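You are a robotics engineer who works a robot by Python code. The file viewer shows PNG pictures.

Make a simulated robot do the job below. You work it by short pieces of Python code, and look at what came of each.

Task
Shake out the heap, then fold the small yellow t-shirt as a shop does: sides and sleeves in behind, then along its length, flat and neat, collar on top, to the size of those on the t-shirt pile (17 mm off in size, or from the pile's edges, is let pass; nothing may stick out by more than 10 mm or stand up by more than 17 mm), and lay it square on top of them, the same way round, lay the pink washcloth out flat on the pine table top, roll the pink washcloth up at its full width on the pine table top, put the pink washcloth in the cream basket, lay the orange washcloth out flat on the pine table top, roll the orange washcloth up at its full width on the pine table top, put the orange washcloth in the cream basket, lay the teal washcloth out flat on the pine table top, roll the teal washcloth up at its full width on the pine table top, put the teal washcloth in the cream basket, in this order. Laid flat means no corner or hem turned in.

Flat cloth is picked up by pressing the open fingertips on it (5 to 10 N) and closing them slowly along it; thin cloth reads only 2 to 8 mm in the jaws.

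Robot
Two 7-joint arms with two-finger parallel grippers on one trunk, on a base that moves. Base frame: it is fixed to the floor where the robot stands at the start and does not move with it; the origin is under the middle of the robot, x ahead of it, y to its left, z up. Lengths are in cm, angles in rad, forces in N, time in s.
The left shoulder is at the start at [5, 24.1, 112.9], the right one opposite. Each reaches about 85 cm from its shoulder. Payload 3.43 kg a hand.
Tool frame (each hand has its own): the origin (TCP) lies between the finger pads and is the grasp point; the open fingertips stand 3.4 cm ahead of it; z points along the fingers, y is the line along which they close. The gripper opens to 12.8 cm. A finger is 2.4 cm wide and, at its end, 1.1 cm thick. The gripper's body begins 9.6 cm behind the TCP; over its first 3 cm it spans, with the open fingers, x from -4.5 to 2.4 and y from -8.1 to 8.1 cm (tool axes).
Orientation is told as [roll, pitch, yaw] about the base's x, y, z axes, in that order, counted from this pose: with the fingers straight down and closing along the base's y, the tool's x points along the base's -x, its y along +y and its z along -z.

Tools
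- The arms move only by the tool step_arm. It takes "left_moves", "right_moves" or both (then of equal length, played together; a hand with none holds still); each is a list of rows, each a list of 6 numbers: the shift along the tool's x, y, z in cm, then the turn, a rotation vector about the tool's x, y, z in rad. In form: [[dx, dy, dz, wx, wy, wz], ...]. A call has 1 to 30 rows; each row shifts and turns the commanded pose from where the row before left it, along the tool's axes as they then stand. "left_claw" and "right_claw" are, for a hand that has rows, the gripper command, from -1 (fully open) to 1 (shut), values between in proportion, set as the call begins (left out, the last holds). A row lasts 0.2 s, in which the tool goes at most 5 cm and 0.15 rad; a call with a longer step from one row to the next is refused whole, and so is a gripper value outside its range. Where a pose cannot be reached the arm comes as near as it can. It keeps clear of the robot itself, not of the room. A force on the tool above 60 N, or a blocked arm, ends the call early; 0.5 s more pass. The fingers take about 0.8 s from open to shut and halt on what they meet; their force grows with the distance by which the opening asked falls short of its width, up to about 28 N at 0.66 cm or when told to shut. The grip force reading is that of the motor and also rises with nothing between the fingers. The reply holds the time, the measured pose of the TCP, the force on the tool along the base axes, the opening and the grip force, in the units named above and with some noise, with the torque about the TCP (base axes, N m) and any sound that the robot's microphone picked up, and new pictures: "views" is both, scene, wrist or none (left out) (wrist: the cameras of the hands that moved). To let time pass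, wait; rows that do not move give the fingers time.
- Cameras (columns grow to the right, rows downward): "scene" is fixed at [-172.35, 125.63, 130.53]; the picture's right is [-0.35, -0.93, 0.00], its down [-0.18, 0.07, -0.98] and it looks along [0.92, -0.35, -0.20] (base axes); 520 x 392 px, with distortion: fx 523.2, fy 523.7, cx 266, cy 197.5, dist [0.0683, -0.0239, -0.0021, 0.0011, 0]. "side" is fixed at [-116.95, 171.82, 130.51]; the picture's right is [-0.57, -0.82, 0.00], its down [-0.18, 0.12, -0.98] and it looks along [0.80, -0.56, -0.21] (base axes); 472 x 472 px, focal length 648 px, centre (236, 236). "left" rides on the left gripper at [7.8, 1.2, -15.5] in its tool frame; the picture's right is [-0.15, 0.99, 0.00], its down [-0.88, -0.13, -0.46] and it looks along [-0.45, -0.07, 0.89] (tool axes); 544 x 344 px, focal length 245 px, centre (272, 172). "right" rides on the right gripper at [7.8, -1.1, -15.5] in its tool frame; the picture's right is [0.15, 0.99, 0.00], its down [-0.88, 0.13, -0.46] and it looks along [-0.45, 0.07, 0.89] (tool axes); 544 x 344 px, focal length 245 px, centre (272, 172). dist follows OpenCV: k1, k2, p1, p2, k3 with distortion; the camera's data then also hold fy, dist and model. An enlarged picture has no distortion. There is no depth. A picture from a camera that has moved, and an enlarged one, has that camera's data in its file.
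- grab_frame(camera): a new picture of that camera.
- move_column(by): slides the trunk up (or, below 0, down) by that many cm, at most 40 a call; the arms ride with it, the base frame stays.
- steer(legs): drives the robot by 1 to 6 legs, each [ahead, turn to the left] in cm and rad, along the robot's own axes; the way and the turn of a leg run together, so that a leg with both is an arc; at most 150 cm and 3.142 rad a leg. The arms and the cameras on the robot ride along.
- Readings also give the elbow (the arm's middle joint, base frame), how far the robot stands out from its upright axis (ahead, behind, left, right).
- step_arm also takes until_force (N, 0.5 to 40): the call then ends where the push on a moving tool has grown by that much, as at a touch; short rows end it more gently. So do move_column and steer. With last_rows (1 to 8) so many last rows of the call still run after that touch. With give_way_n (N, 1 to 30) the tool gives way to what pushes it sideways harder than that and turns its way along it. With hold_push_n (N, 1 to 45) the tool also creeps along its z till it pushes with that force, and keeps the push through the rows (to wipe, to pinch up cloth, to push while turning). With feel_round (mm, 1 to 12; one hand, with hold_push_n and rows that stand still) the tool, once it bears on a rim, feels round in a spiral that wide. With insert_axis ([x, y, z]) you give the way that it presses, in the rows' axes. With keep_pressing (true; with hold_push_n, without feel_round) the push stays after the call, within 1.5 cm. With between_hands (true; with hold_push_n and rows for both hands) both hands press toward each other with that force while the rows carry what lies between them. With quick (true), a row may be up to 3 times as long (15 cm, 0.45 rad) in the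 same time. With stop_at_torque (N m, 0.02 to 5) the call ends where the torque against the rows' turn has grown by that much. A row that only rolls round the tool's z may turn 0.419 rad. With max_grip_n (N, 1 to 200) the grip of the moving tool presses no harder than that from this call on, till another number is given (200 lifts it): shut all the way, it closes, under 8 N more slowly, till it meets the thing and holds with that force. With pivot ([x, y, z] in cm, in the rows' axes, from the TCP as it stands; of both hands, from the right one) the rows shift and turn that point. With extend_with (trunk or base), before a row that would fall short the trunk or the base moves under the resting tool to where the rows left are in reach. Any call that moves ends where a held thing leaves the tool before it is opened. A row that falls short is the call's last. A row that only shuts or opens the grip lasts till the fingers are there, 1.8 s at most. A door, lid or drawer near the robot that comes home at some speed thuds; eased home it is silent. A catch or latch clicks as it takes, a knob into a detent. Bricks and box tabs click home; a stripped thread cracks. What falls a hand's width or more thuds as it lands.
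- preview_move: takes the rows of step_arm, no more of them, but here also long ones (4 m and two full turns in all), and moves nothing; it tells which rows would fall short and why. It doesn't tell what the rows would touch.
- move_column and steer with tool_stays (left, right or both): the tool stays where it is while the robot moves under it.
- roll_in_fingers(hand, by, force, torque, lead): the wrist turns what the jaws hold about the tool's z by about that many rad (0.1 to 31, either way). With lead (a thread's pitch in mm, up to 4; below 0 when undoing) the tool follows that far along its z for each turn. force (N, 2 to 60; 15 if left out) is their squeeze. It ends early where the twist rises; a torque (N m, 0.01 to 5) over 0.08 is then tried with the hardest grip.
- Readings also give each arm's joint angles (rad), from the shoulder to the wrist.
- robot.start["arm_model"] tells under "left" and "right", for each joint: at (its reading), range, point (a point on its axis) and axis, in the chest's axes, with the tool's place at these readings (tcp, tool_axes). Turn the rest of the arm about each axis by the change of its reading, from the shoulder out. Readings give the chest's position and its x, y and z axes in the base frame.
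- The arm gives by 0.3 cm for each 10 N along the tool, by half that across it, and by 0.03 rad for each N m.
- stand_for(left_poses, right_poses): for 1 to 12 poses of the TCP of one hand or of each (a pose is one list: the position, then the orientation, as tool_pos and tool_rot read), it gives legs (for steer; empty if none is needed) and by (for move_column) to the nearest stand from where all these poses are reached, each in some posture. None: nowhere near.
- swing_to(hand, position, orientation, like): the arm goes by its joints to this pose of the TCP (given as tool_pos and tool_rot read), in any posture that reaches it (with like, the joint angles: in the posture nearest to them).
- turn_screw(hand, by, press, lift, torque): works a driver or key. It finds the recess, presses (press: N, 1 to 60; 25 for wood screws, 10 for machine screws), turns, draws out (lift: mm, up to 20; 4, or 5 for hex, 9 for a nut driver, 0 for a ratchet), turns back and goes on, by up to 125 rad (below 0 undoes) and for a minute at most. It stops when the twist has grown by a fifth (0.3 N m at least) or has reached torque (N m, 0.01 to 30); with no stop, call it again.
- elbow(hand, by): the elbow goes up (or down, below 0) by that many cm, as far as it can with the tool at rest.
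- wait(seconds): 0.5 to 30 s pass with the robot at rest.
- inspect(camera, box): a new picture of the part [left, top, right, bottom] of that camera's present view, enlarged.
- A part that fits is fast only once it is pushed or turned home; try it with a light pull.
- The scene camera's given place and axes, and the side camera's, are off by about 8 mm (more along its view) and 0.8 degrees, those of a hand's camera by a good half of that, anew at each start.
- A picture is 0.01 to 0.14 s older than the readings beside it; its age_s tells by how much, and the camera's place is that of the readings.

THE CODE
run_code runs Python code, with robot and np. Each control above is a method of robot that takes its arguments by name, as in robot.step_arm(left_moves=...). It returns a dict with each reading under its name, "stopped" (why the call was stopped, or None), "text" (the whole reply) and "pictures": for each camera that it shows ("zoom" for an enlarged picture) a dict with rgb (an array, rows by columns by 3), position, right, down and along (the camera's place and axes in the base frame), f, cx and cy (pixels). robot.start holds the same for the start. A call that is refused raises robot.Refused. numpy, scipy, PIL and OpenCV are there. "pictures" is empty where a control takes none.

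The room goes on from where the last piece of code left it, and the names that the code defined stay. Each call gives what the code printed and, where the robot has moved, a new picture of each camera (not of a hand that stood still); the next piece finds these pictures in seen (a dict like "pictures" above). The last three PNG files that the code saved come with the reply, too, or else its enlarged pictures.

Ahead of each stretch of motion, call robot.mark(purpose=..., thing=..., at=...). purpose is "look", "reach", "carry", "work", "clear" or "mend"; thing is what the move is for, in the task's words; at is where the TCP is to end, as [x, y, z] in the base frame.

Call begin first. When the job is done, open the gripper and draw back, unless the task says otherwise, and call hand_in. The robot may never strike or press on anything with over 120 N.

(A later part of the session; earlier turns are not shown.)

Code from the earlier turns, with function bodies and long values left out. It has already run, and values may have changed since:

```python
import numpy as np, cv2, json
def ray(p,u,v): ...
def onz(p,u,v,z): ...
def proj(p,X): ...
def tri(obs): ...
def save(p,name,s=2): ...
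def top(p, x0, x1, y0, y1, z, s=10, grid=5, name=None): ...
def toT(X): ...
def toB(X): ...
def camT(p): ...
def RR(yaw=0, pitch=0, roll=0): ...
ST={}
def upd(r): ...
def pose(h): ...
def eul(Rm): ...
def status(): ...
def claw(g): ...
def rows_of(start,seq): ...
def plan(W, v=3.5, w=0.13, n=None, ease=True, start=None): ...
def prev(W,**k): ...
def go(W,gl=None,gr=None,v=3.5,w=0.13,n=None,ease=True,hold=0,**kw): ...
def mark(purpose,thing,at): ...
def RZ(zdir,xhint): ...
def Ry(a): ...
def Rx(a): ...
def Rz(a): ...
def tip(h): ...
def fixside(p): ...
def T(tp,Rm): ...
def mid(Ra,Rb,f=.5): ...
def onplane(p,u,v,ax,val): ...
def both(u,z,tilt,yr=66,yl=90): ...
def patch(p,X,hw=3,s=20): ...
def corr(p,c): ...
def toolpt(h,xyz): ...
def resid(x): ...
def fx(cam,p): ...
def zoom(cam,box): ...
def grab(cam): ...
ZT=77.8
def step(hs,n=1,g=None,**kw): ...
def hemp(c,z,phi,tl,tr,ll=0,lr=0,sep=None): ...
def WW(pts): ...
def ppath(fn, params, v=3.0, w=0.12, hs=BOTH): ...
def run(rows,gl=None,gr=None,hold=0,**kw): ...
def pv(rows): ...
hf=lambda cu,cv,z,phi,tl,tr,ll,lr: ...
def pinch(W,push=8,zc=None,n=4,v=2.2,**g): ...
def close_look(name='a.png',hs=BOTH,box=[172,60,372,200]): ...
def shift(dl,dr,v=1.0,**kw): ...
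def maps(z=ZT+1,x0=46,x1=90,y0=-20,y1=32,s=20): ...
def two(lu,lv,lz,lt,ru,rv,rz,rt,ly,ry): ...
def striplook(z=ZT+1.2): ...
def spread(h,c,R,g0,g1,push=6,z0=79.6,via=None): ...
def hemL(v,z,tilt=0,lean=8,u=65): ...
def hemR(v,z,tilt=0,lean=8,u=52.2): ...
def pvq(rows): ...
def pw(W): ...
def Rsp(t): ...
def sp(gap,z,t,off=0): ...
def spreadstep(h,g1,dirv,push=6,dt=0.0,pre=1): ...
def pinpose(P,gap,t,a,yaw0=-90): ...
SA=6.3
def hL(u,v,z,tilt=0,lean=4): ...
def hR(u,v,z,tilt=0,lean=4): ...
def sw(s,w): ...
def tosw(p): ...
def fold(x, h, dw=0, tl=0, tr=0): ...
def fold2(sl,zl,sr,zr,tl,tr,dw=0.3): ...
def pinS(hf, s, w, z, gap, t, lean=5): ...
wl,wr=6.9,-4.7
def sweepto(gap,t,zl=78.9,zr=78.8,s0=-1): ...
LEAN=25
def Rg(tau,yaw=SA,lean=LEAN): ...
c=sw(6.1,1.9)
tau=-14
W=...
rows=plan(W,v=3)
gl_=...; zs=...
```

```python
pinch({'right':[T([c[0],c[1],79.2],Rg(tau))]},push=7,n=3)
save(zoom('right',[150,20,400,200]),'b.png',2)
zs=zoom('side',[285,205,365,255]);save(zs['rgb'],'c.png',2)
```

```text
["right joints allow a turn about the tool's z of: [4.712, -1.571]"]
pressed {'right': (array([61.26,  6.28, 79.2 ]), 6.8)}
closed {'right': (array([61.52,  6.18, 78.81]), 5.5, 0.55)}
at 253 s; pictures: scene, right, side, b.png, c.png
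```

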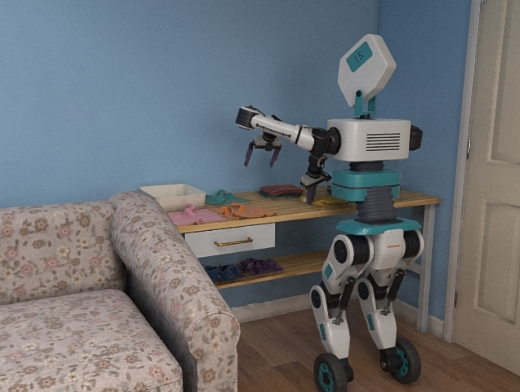

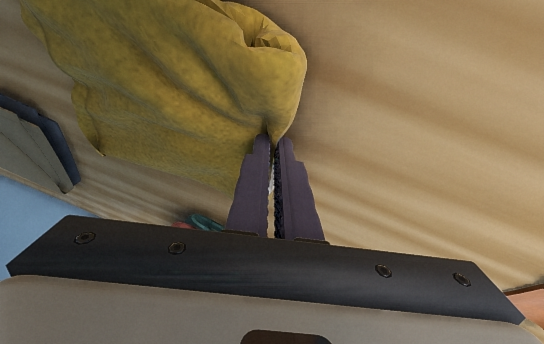

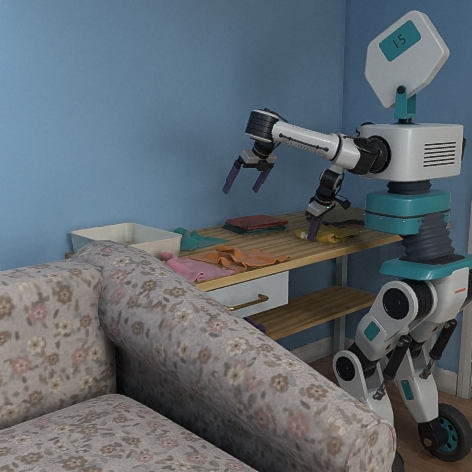

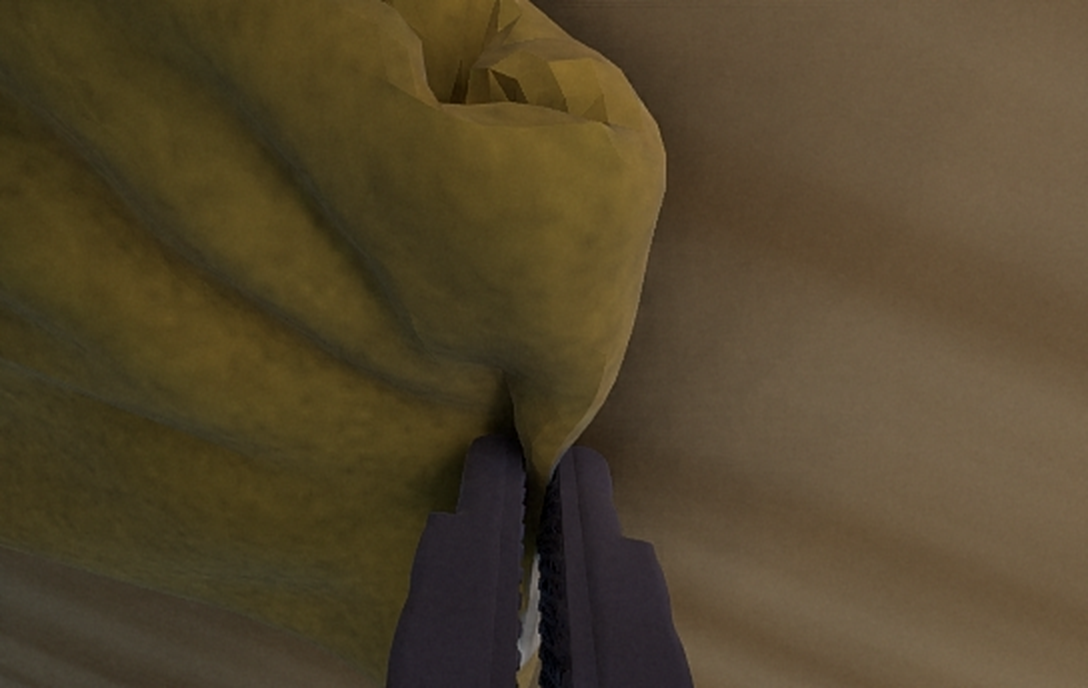

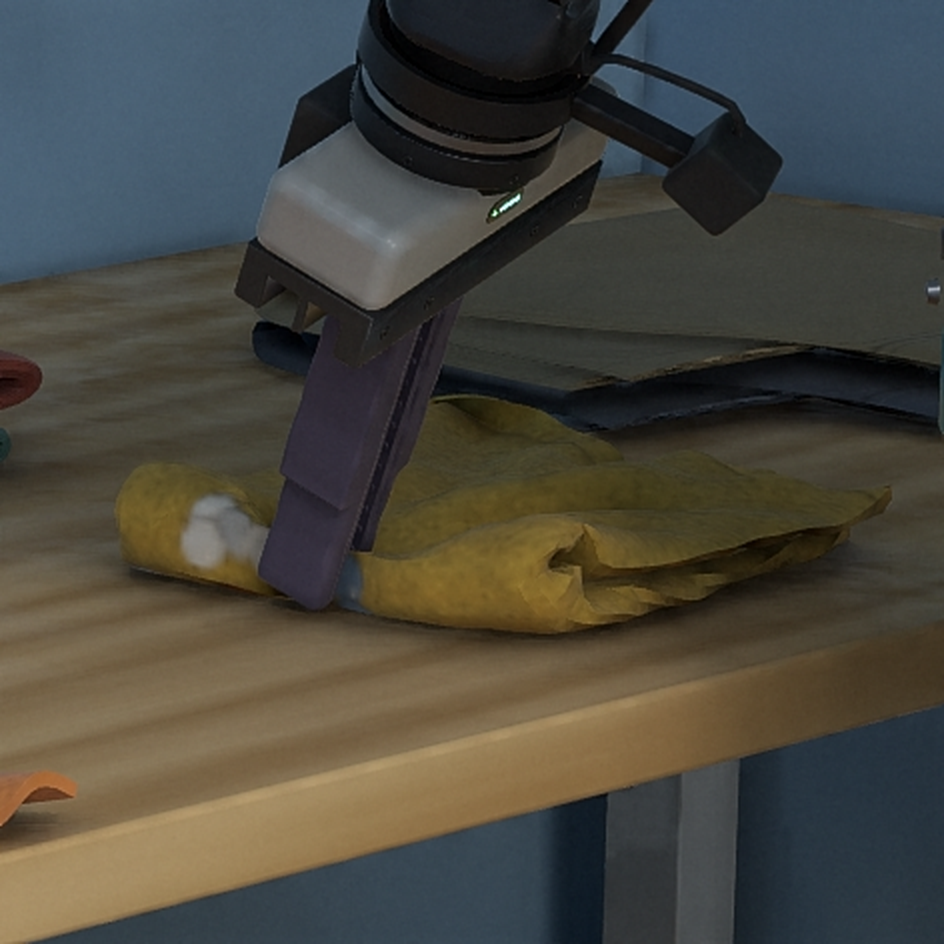

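```python
mark('carry','small yellow t-shirt',[62,0,106])
s0,w0=tosw(tip('right'))
def lift(s,z,tau): return {'right':T([*sw(s,w0),z],Rg(tau))}
rows=ppath(lift,[(s0,78.8,-14),(5.8,84,-14),(3.5,91.5,-8),(0,98,2),(-1,103.5,12)],v=2.4)
if pv(rows): run(rows,hold=2)
status()
zs=zoom('side',[280,150,380,260]);save(zs['rgb'],'c.png',2)
zs=zoom('scene',[270,140,360,215]);save(zs['rgb'],'b.png',2)
```

```text
13 rows: every row is in reach
left p [76.07 27.07 99.68] ypr [173.7  35.6  -3.7] gap 12.81 gf 0.0 F [-2.4  1.4 -3.3] q [2.133, 0.991, -2.063, 1.984, -1.861, 1.121, 1.03] elb [ 43.  50. 122.]
right p [ 60.97  -1.63 106.28] ypr [  0.7 -24.3  13.2] gap 0.53 gf 24.1 F [ 0.1 -0.  -0.1] q [1.986, 0.515, -1.503, 2.061, -1.525, 1.374, -1.656] elb [ 48. -37. 124.]
t 256.4 stopped None chest [ 19.78   2.31 113.02]
at 257 s; pictures: scene, right, side, c.png, b.png
```

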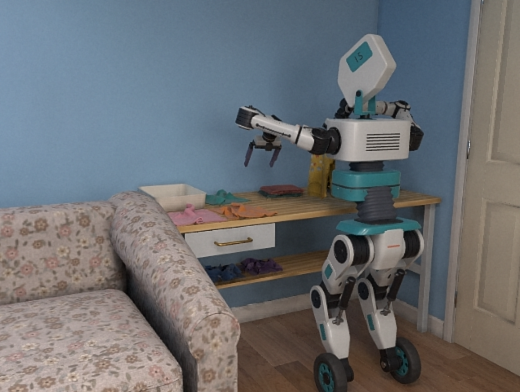

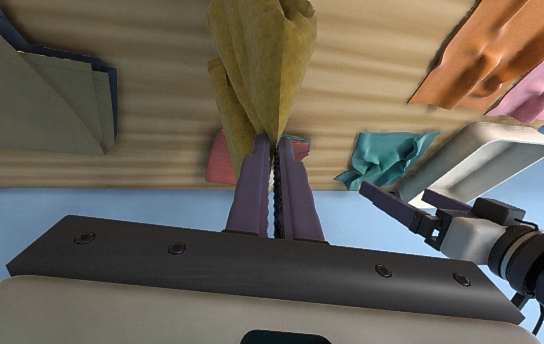

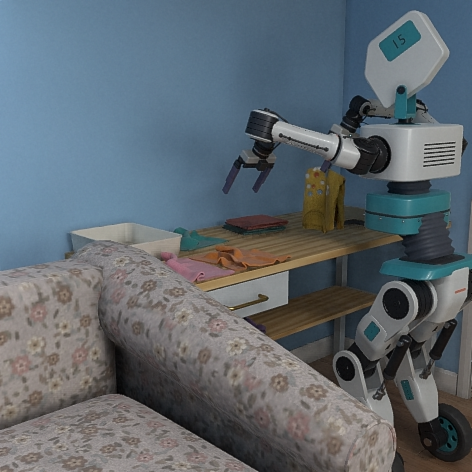

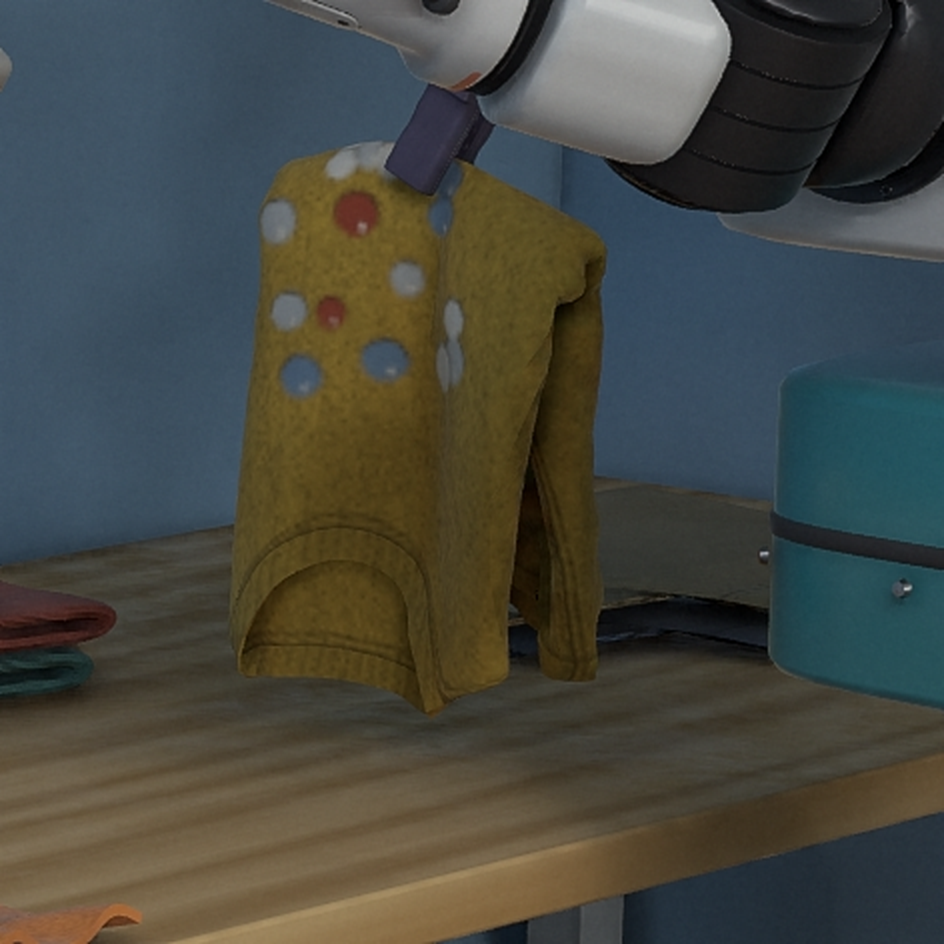

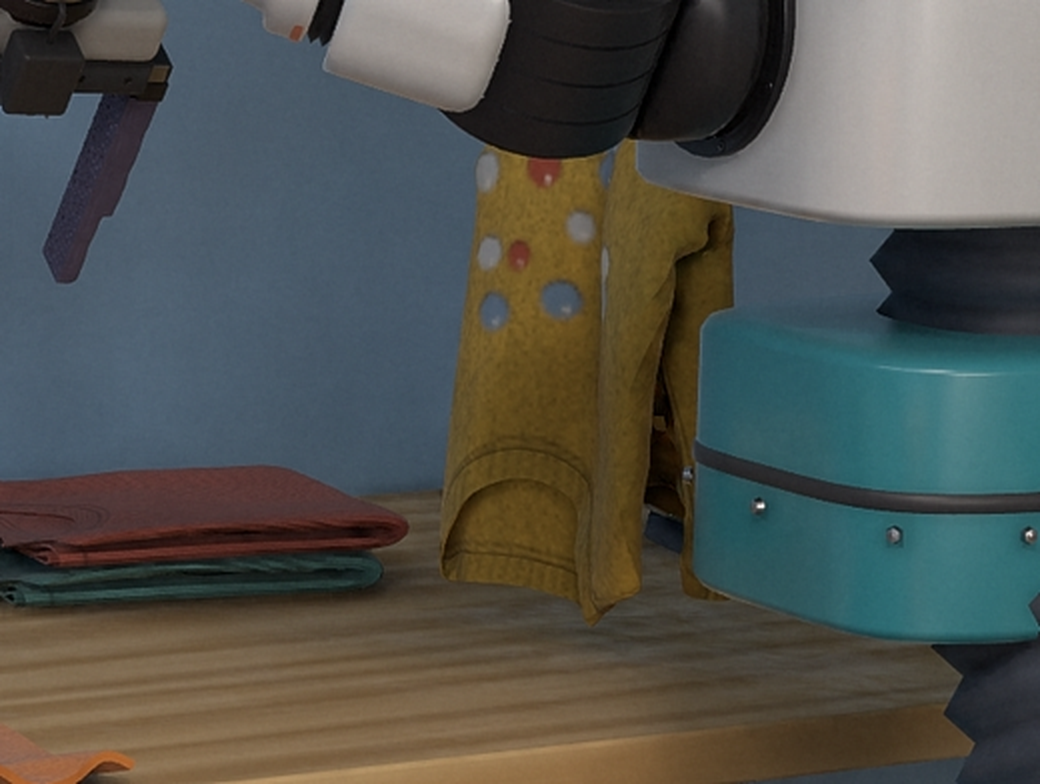

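```python
PA=-6.5;P0=np.array([90.5,-4.3]);pes=np.array([-np.sin(np.radians(PA)),np.cos(np.radians(PA))]);pew=np.array([pes[1],-pes[0]])
def psw(s,w): return P0+s*pes+w*pew
def topsw(p): q=np.array(p[:2])-P0;return np.array([q@pes,q@pew])
mark('carry','small yellow t-shirt',[92,17,107])
r=upd(robot.steer(legs=[[6,np.radians(11)]]));print(r['stopped'],ST['robot x, y, heading']);status()
def lay(s,z,tau,w=0.6,yaw=PA): return {'right':T([*psw(s,w),z],Rg(tau,yaw))}
W={'right':[T([80,13,105],Rg(18,6)),lay(25,104.5,25)['right']],'left':[T([77,38,97],Rx(-8)@Ry(-36)@RR(178)),T([78,36,96],Rx(-18)@Ry(-36)@RR(172))]}
rows=plan(W,v=2.6)
print(pw({'right':W['right']+[lay(25,101,25)['right'],lay(12,95,35)['right'],lay(1.3,84.2,48)['right']],'left':W['left']+[W['left'][-1]]*3}))
if pv(rows): run(rows,hold=2)
status()
zs=zoom('side',[195,150,315,255]);save(zs['rgb'],'c.png',2)
save(grab('left'),'a.png',2)
```

```text
None [25.07, 5.76, 0.269]
left p [76.31 37.6  99.67] ypr [-175.3   35.6   -3.7] gap 12.81 gf 0.1 F [-1.   1.  -3.3] q [2.131, 0.991, -2.063, 1.983, -1.861, 1.121, 1.028] elb [ 40.  54. 122.]
right p [ 67.05   6.56 106.24] ypr [ 11.6 -24.3  13.1] gap 0.53 gf 23.4 F [0.8 0.2 0.1] q [1.984, 0.515, -1.504, 2.058, -1.527, 1.374, -1.658] elb [ 61. -30. 124.]
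t 258.8 stopped None chest [ 25.75   2.56 113.02]
OK
13 rows: every row is in reach
left p [76.02 36.8  98.66] ypr [-176.4   36.5   16.5] gap 12.81 gf 0.1 F [-0.8  3.8 -3.6] q [2.032, 1.187, -2.0, 1.918, -1.543, 0.836, 0.571] elb [ 36.  57. 118.]
right p [ 92.38  19.41 107.27] ypr [-17.5 -22.6  27.3] gap 0.5 gf 23.6 F [-1.  -0.2  0.2] q [1.815, -0.108, -1.529, 0.682, -1.625, 1.19, -1.963] elb [ 63. -11. 120.]
t 262.1 stopped None chest [ 25.76   2.52 113.02]
at 263 s; pictures: scene, right, left, side, c.png, a.png
```

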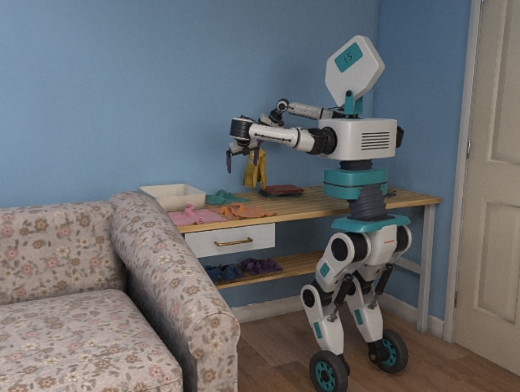

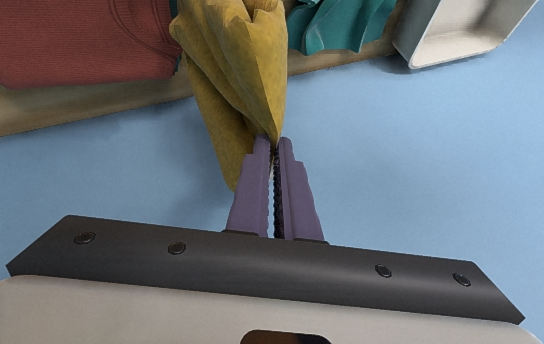

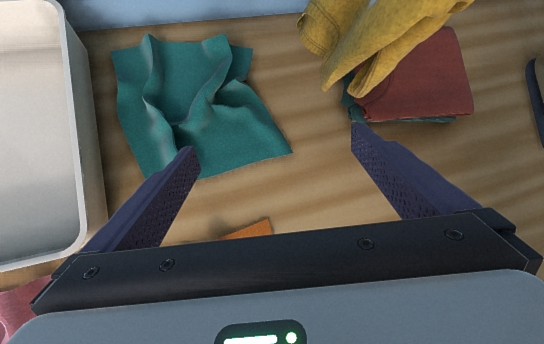

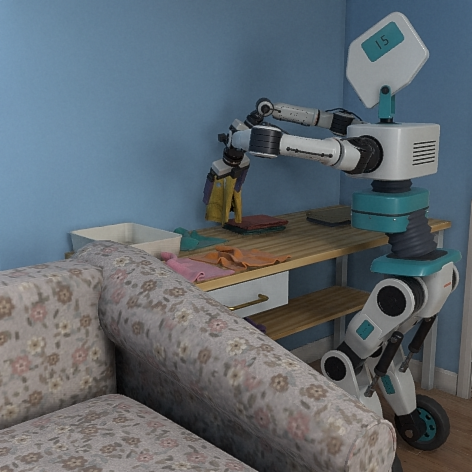

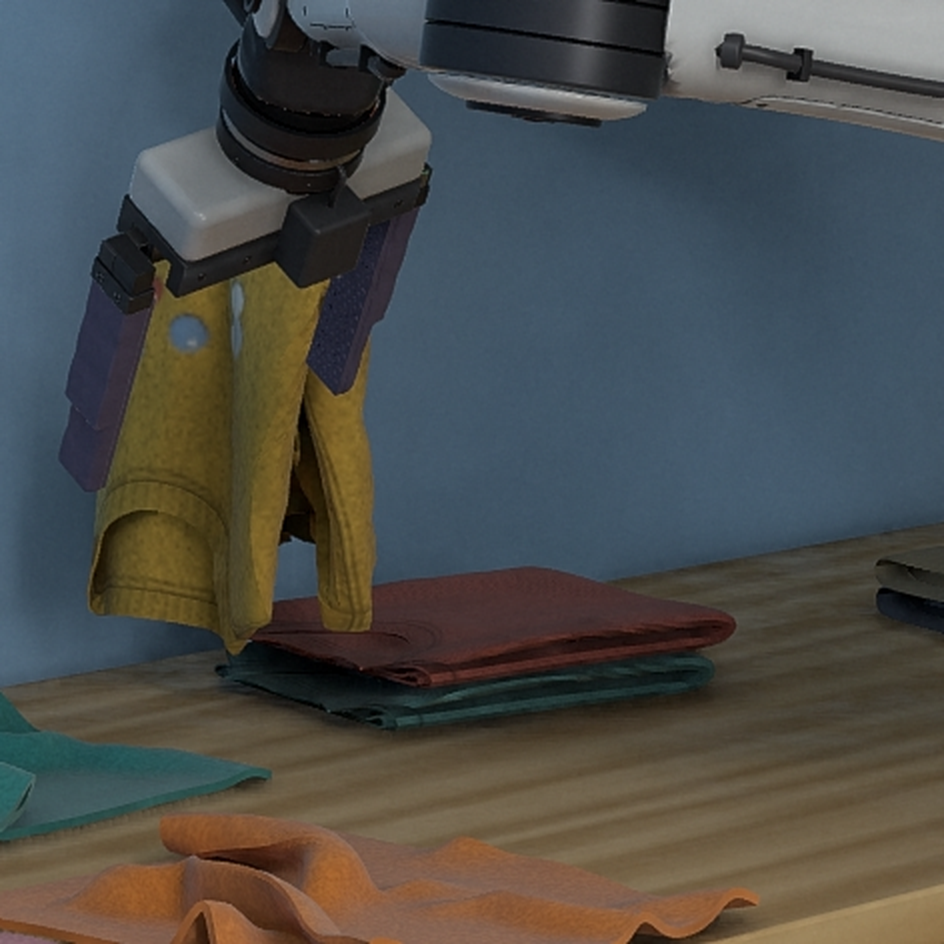

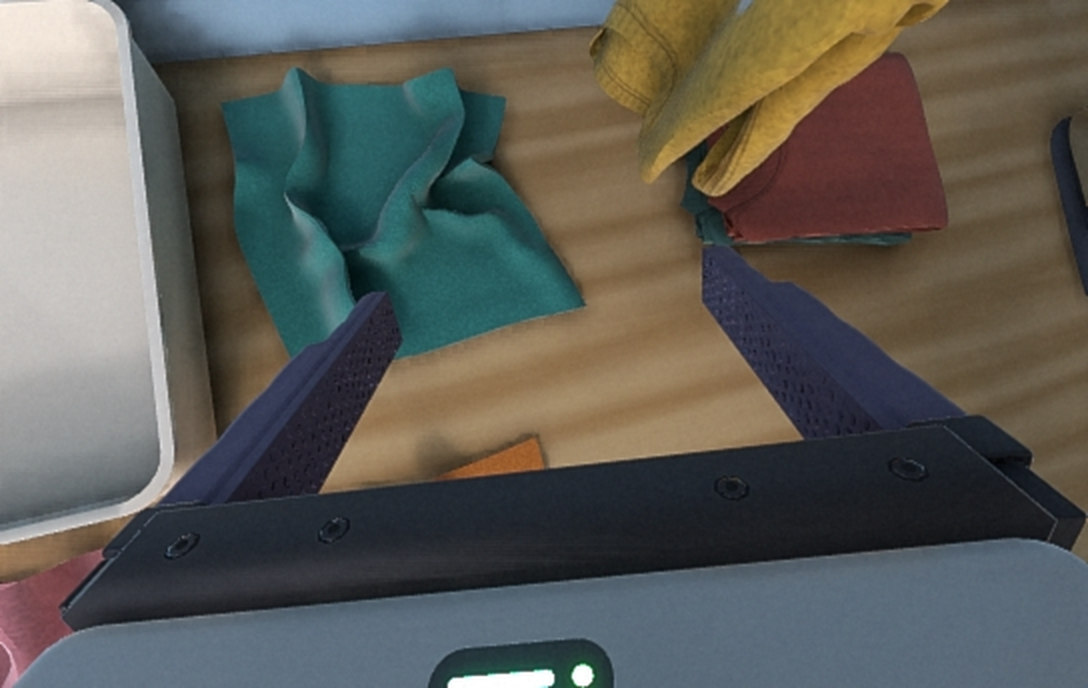

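```python
zl=zoom('left',[280,0,480,125]);zs=zoom('side',[200,185,270,235]);zr=zoom('right',[130,0,350,200])
save(zl,'a.png',2);save(zs,'b.png',2);save(zr,'c.png',2)
print(zl['rgb'].shape,zs['rgb'].shape,zr['rgb'].shape)
```

```text
(344, 544, 3) (472, 472, 3) (344, 544, 3)
at 264 s; pictures: a.png, b.png, c.png
```

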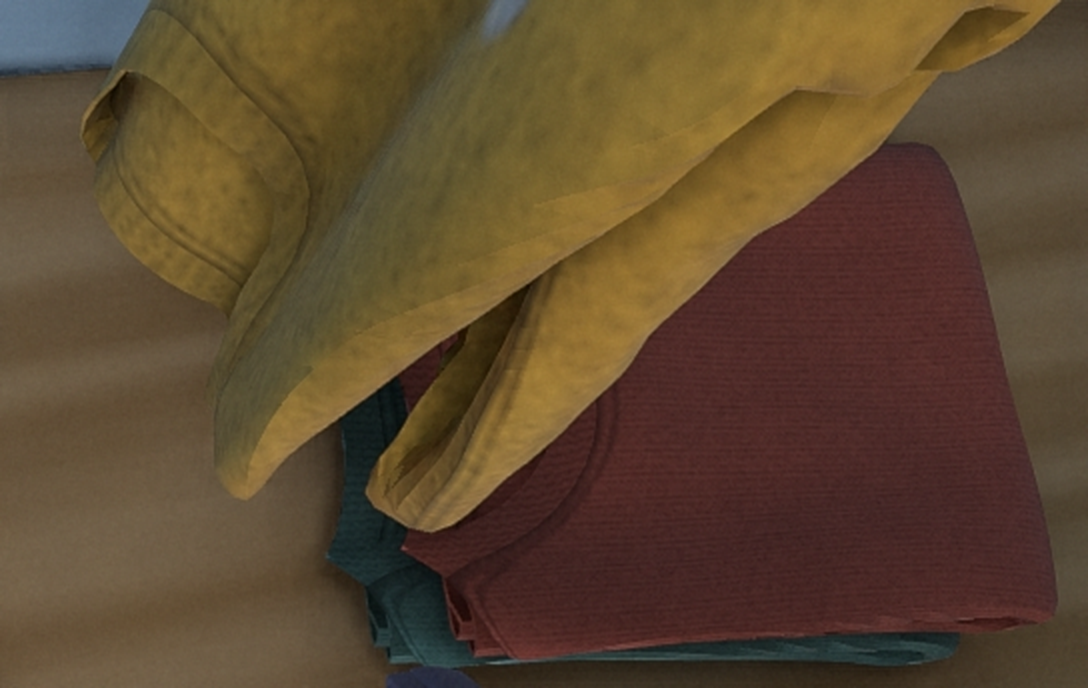

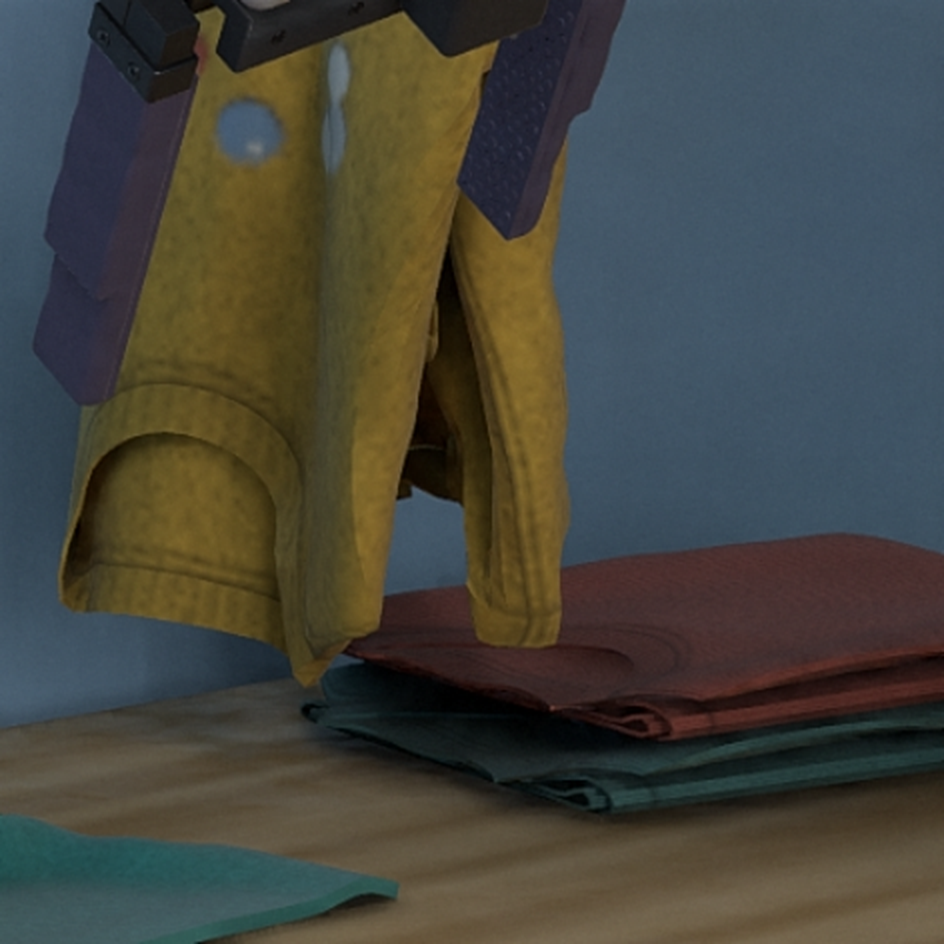

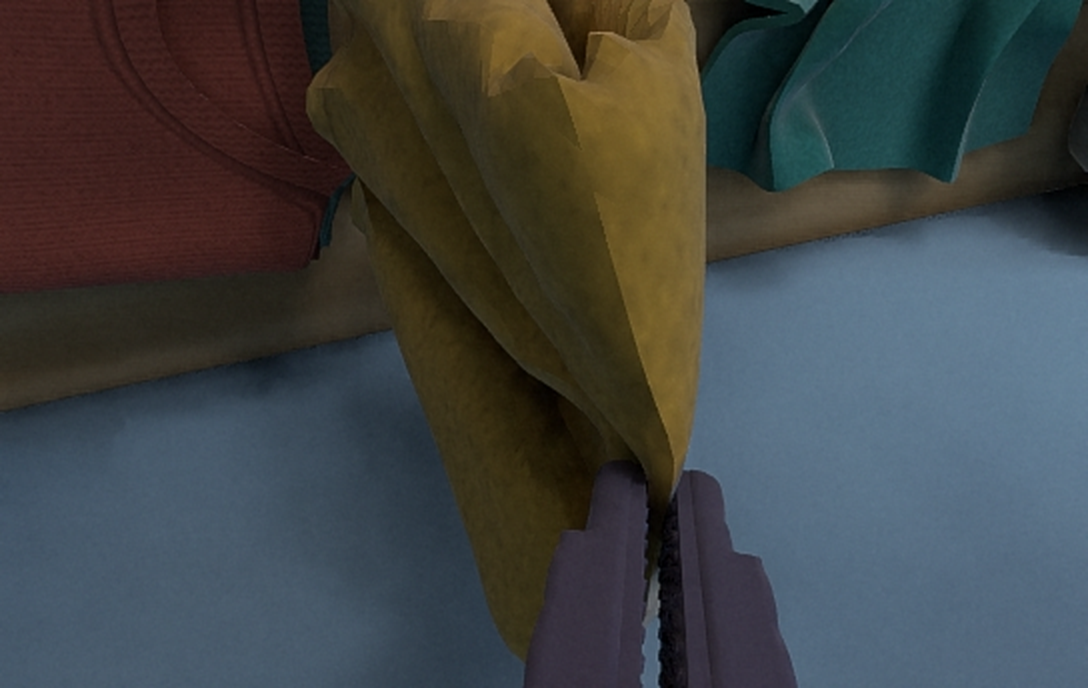

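```python
pts={'red near peak':((403,548),(548,709)),'red near shoulder':((516,657),(660,738)),'teal near peak':((328,558),(492,781)),
'y near shoulder':((243,498),(372,632)),'y far peak':((85,135),(68,606)),'y near peak':((215,400),(308,686)),'y hem a':((368,492),(478,640)),'y hem b':((440,530),(555,642)),'neck low':((225,60),(170,362))}
for k,(a_,b_) in pts.items():
    X,e=tri([(zl,a_[0]/2,a_[1]/2),(zs,b_[0]/2,b_[1]/2)]);print(k,X.round(1),topsw(X).round(1),e)
print(tip('right'),topsw(tip('right')))
```

```text
red near peak [87.8 17.6 80.5] [21.5 -5.1] [array([-0.3, -0.1]), array([ 0.3, -0.3])]
red near shoulder [84.3 15.6 80.1] [19.  -8.4] [array([-12.6,  -3.8]), array([12.4, -4.7])]
teal near peak [88.8 18.9 78.4] [22.9 -4.3] [array([-0.6, -0.3]), array([ 0.7, -0.3])]
y near shoulder [88.7 23.7 83.4] [27.6 -5. ] [array([0.3, 0.2]), array([-0.4, -0.2])]
y far peak [100.9  24.9  82.7] [30.2  7.1] [array([2.1, 1.9]), array([-2.8, -0.8])]
y near peak [93.  22.4 81. ] [26.9 -0.5] [array([1.4, 0.8]), array([-1.8, -0.2])]
y hem a [88.7 19.6 82.6] [23.5 -4.5] [array([-0.1, -0. ]), array([ 0. , -0.2])]
y hem b [87.3 17.7 82.6] [21.5 -5.6] [array([-1.3, -0.5]), array([ 1.3, -0.5])]
neck low [96.1 24.8 90.4] [29.6  2.2] [array([-0.6, -0.5]), array([ 0.5, -0.1])]
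[ 93.95  20.55 104.48] [25.08  0.62]
at 264 s; pictures: none, as the robot has not moved
```

```python
mark('carry','small yellow t-shirt',[90,5,93])
rows=ppath(lay,[(25.1,104.5,25,0.6),(28.3,103.3,25,0.3),(27.8,100.6,27,0.2),(24,98.2,30,0.2),(19,94.6,35,0.3),(14,90.8,40,0.4)],v=1.6)
if pv(rows): run(rows)
status()
zl=zoom('left',[260,0,500,150]);save(zl,'a.png',2);zs=zoom('side',[200,180,300,250]);save(zs,'b.png',2)
```

```text
17 rows: every row is in reach
left p [76.03 36.83 98.64] ypr [-176.4   36.5   16.5] gap 12.81 gf 0.0 F [-0.5  3.5 -2.7] q [2.032, 1.187, -2.002, 1.918, -1.545, 0.833, 0.572] elb [ 36.  57. 118.]
right p [90.8   7.73 93.21] ypr [-23.  -18.9  42.6] gap 0.5 gf 23.5 F [-0.3 -0.2  0.9] q [1.548, 0.518, -1.648, 1.463, -1.861, 0.717, -1.646] elb [ 64. -30. 112.]
t 267.6 stopped None chest [ 25.78   2.54 113.11]
at 268 s; pictures: scene, right, side, a.png, b.png
```

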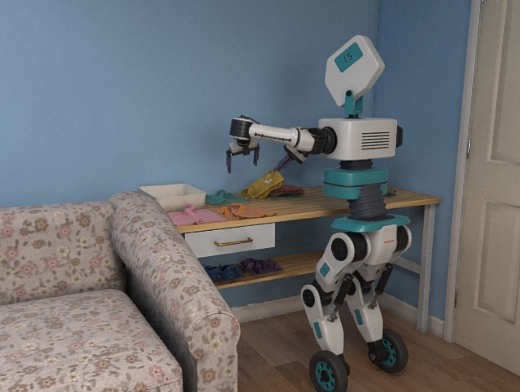

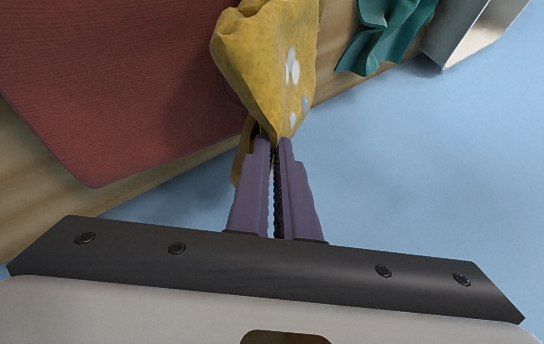

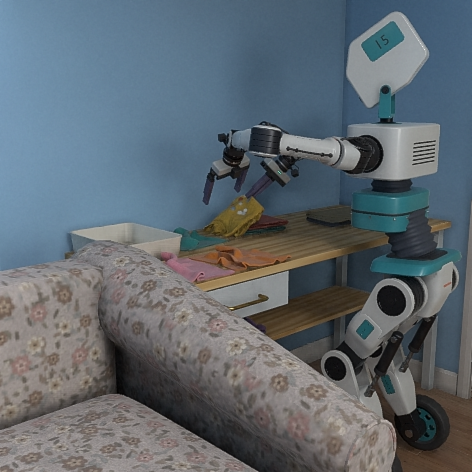

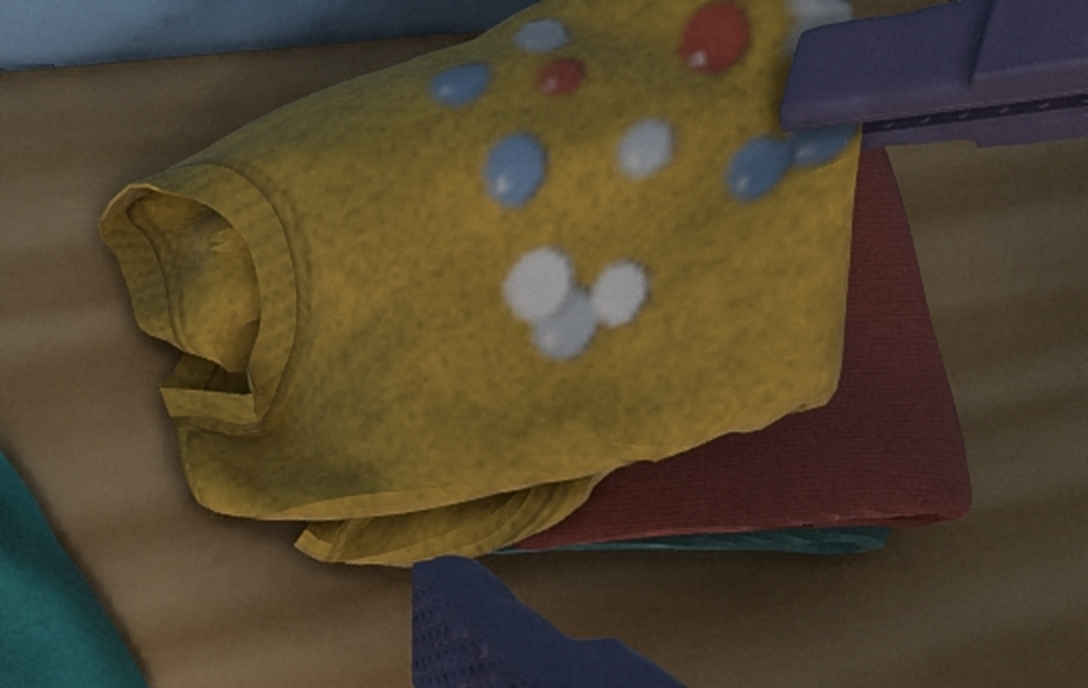

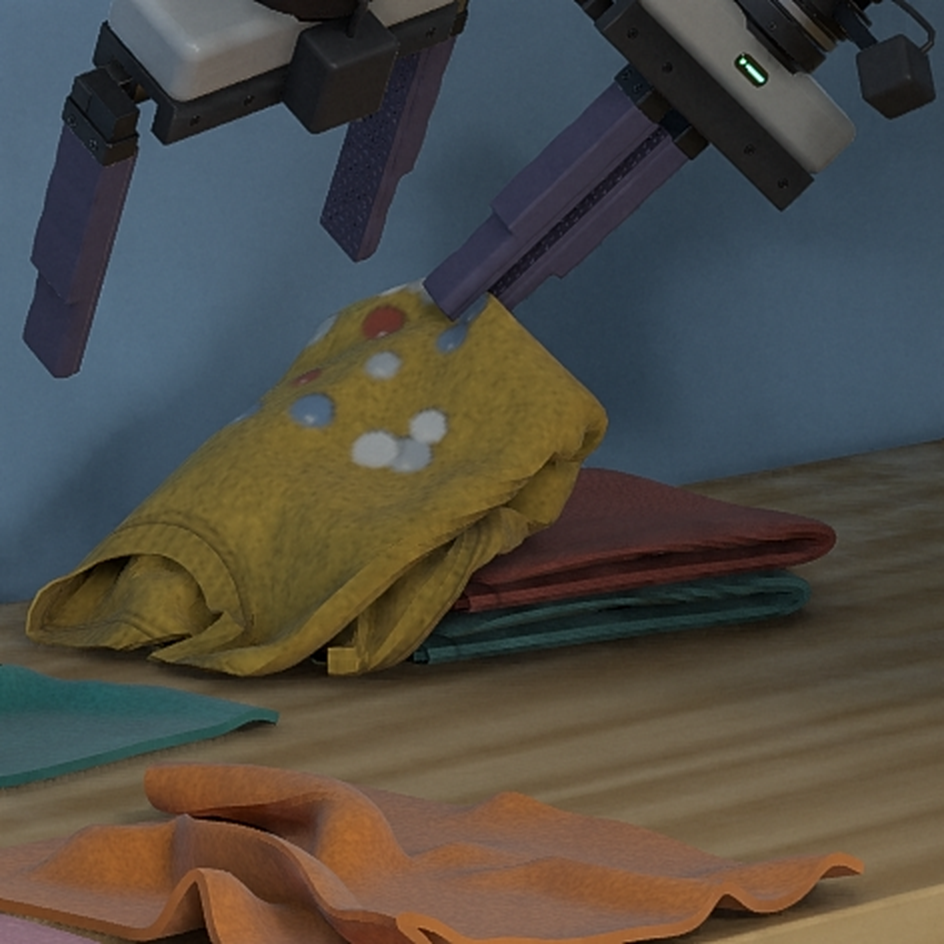

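```python
rows=ppath(lay,[(14,90.8,40,0.4),(10,87.3,44,0.4),(6,85.4,48,0.4),(3,85,48,0.4)],v=1.4)
if pv(rows): run(rows)
status()
zl=zoom('left',[280,0,500,140]);save(zl,'a.png',2);zs=zoom('side',[210,190,300,245]);save(zs,'b.png',2)
top(zl,78,106,-10,28,82.5,s=28,name='c.png',grid=2)
```

```text
12 rows: every row is in reach
left p [76.03 36.83 98.64] ypr [-176.4   36.5   16.5] gap 12.81 gf 0.0 F [-0.1  2.7 -2.5] q [2.032, 1.187, -2.002, 1.918, -1.545, 0.833, 0.572] elb [ 36.  57. 118.]
right p [89.47 -3.46 87.05] ypr [-25.6 -16.2  50.8] gap 0.5 gf 23.4 F [-0.6  1.4  1.2] q [1.361, 0.864, -1.646, 1.6, -1.712, 0.422, -1.934] elb [ 58. -40. 108.]
t 270.5 stopped None chest [ 25.77   2.53 113.11]
at 271 s; pictures: scene, right, side, a.png, b.png, c.png
```

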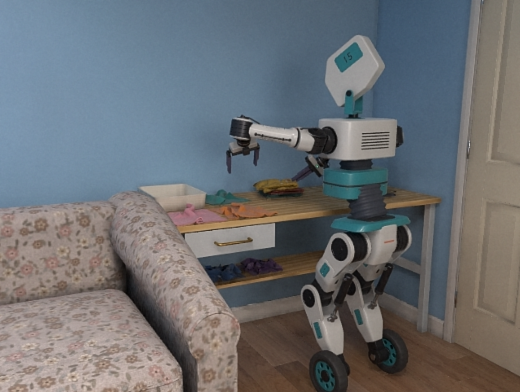

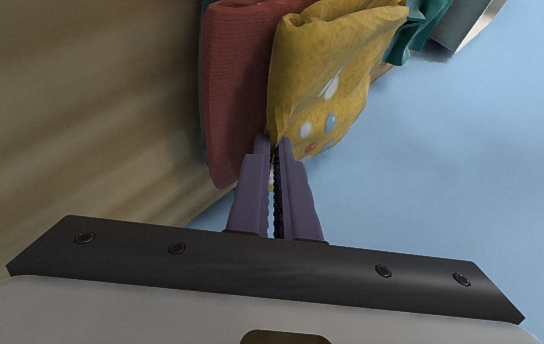

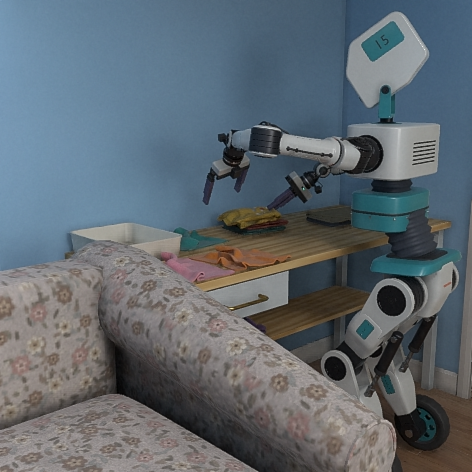

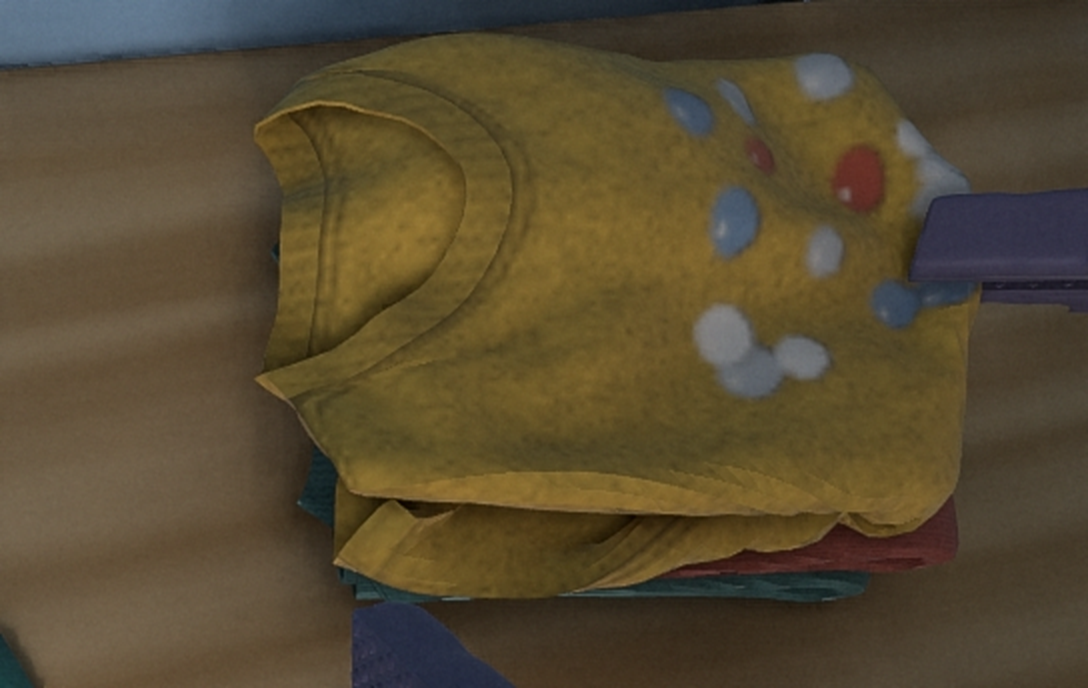

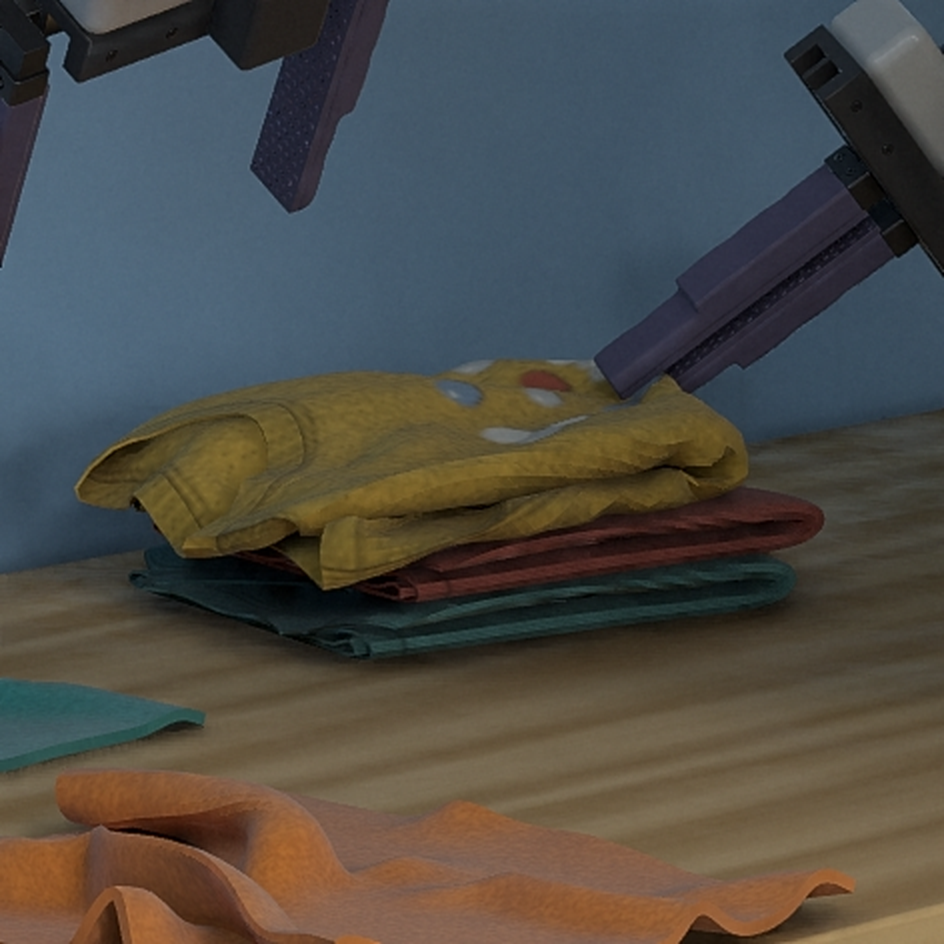

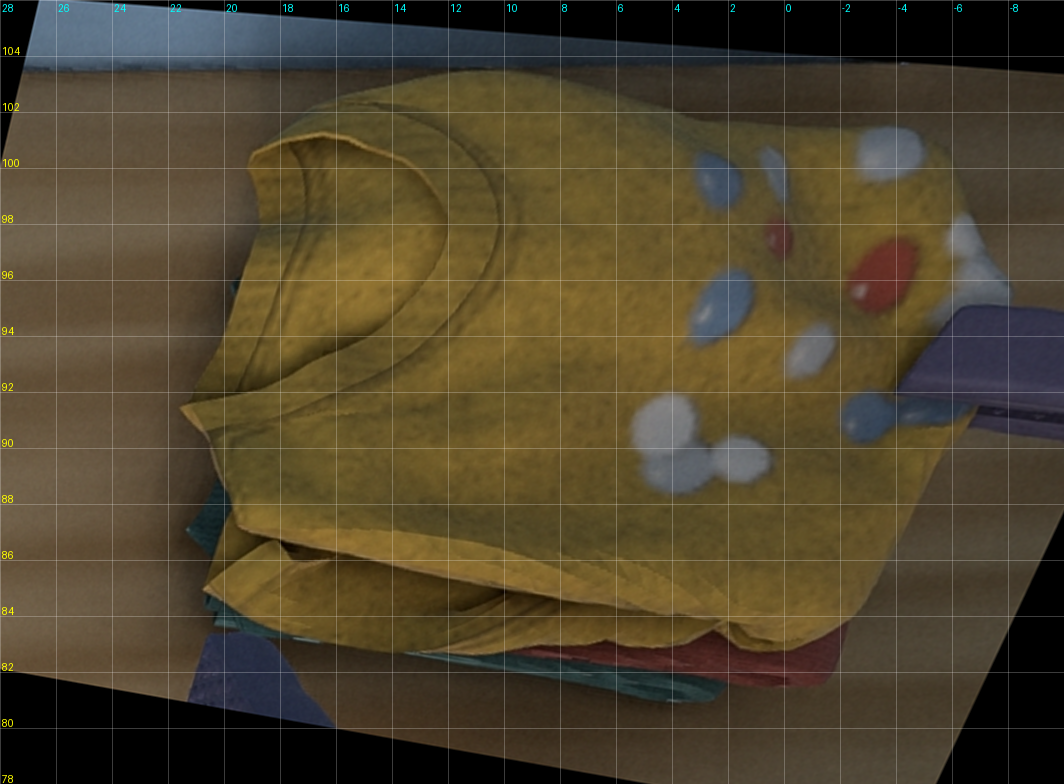

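```python
mark('reach','small yellow t-shirt',[88,14,97])
W={'left':[T([86,24,96],Rx(-10)@Ry(-36)@RR(174)),T([91,13,94],Rx(-4)@Ry(-36)@RR(174))]}
rows=plan(W,v=3)
if pv(rows): run(rows)
status()
g=grab('left');zl=zoom('left',[150,20,440,200]);save(zl,'a.png',2)
top(zl,78,106,-10,28,82.5,s=28,name='c.png',grid=2)
zs=zoom('scene',[248,168,308,208]);save(zs,'b.png',2)
```

```text
11 rows: every row is in reach
left p [88.87 13.09 96.74] ypr [175.6  36.1   0.8] gap 12.81 gf 0.0 F [-2.5  2.7 -4. ] q [1.904, 0.23, -1.972, 1.391, -1.737, 0.941, 1.068] elb [ 55.  36. 122.]
right p [89.5  -3.44 87.09] ypr [-25.6 -16.2  50.8] gap 0.5 gf 22.6 F [-0.3  0.   0.8] q [1.393, 0.862, -1.684, 1.602, -1.7, 0.408, -1.927] elb [ 58. -40. 109.]
t 273.1 stopped None chest [ 25.77   2.54 112.93]
at 273 s; pictures: scene, left, side, a.png, c.png, b.png
```

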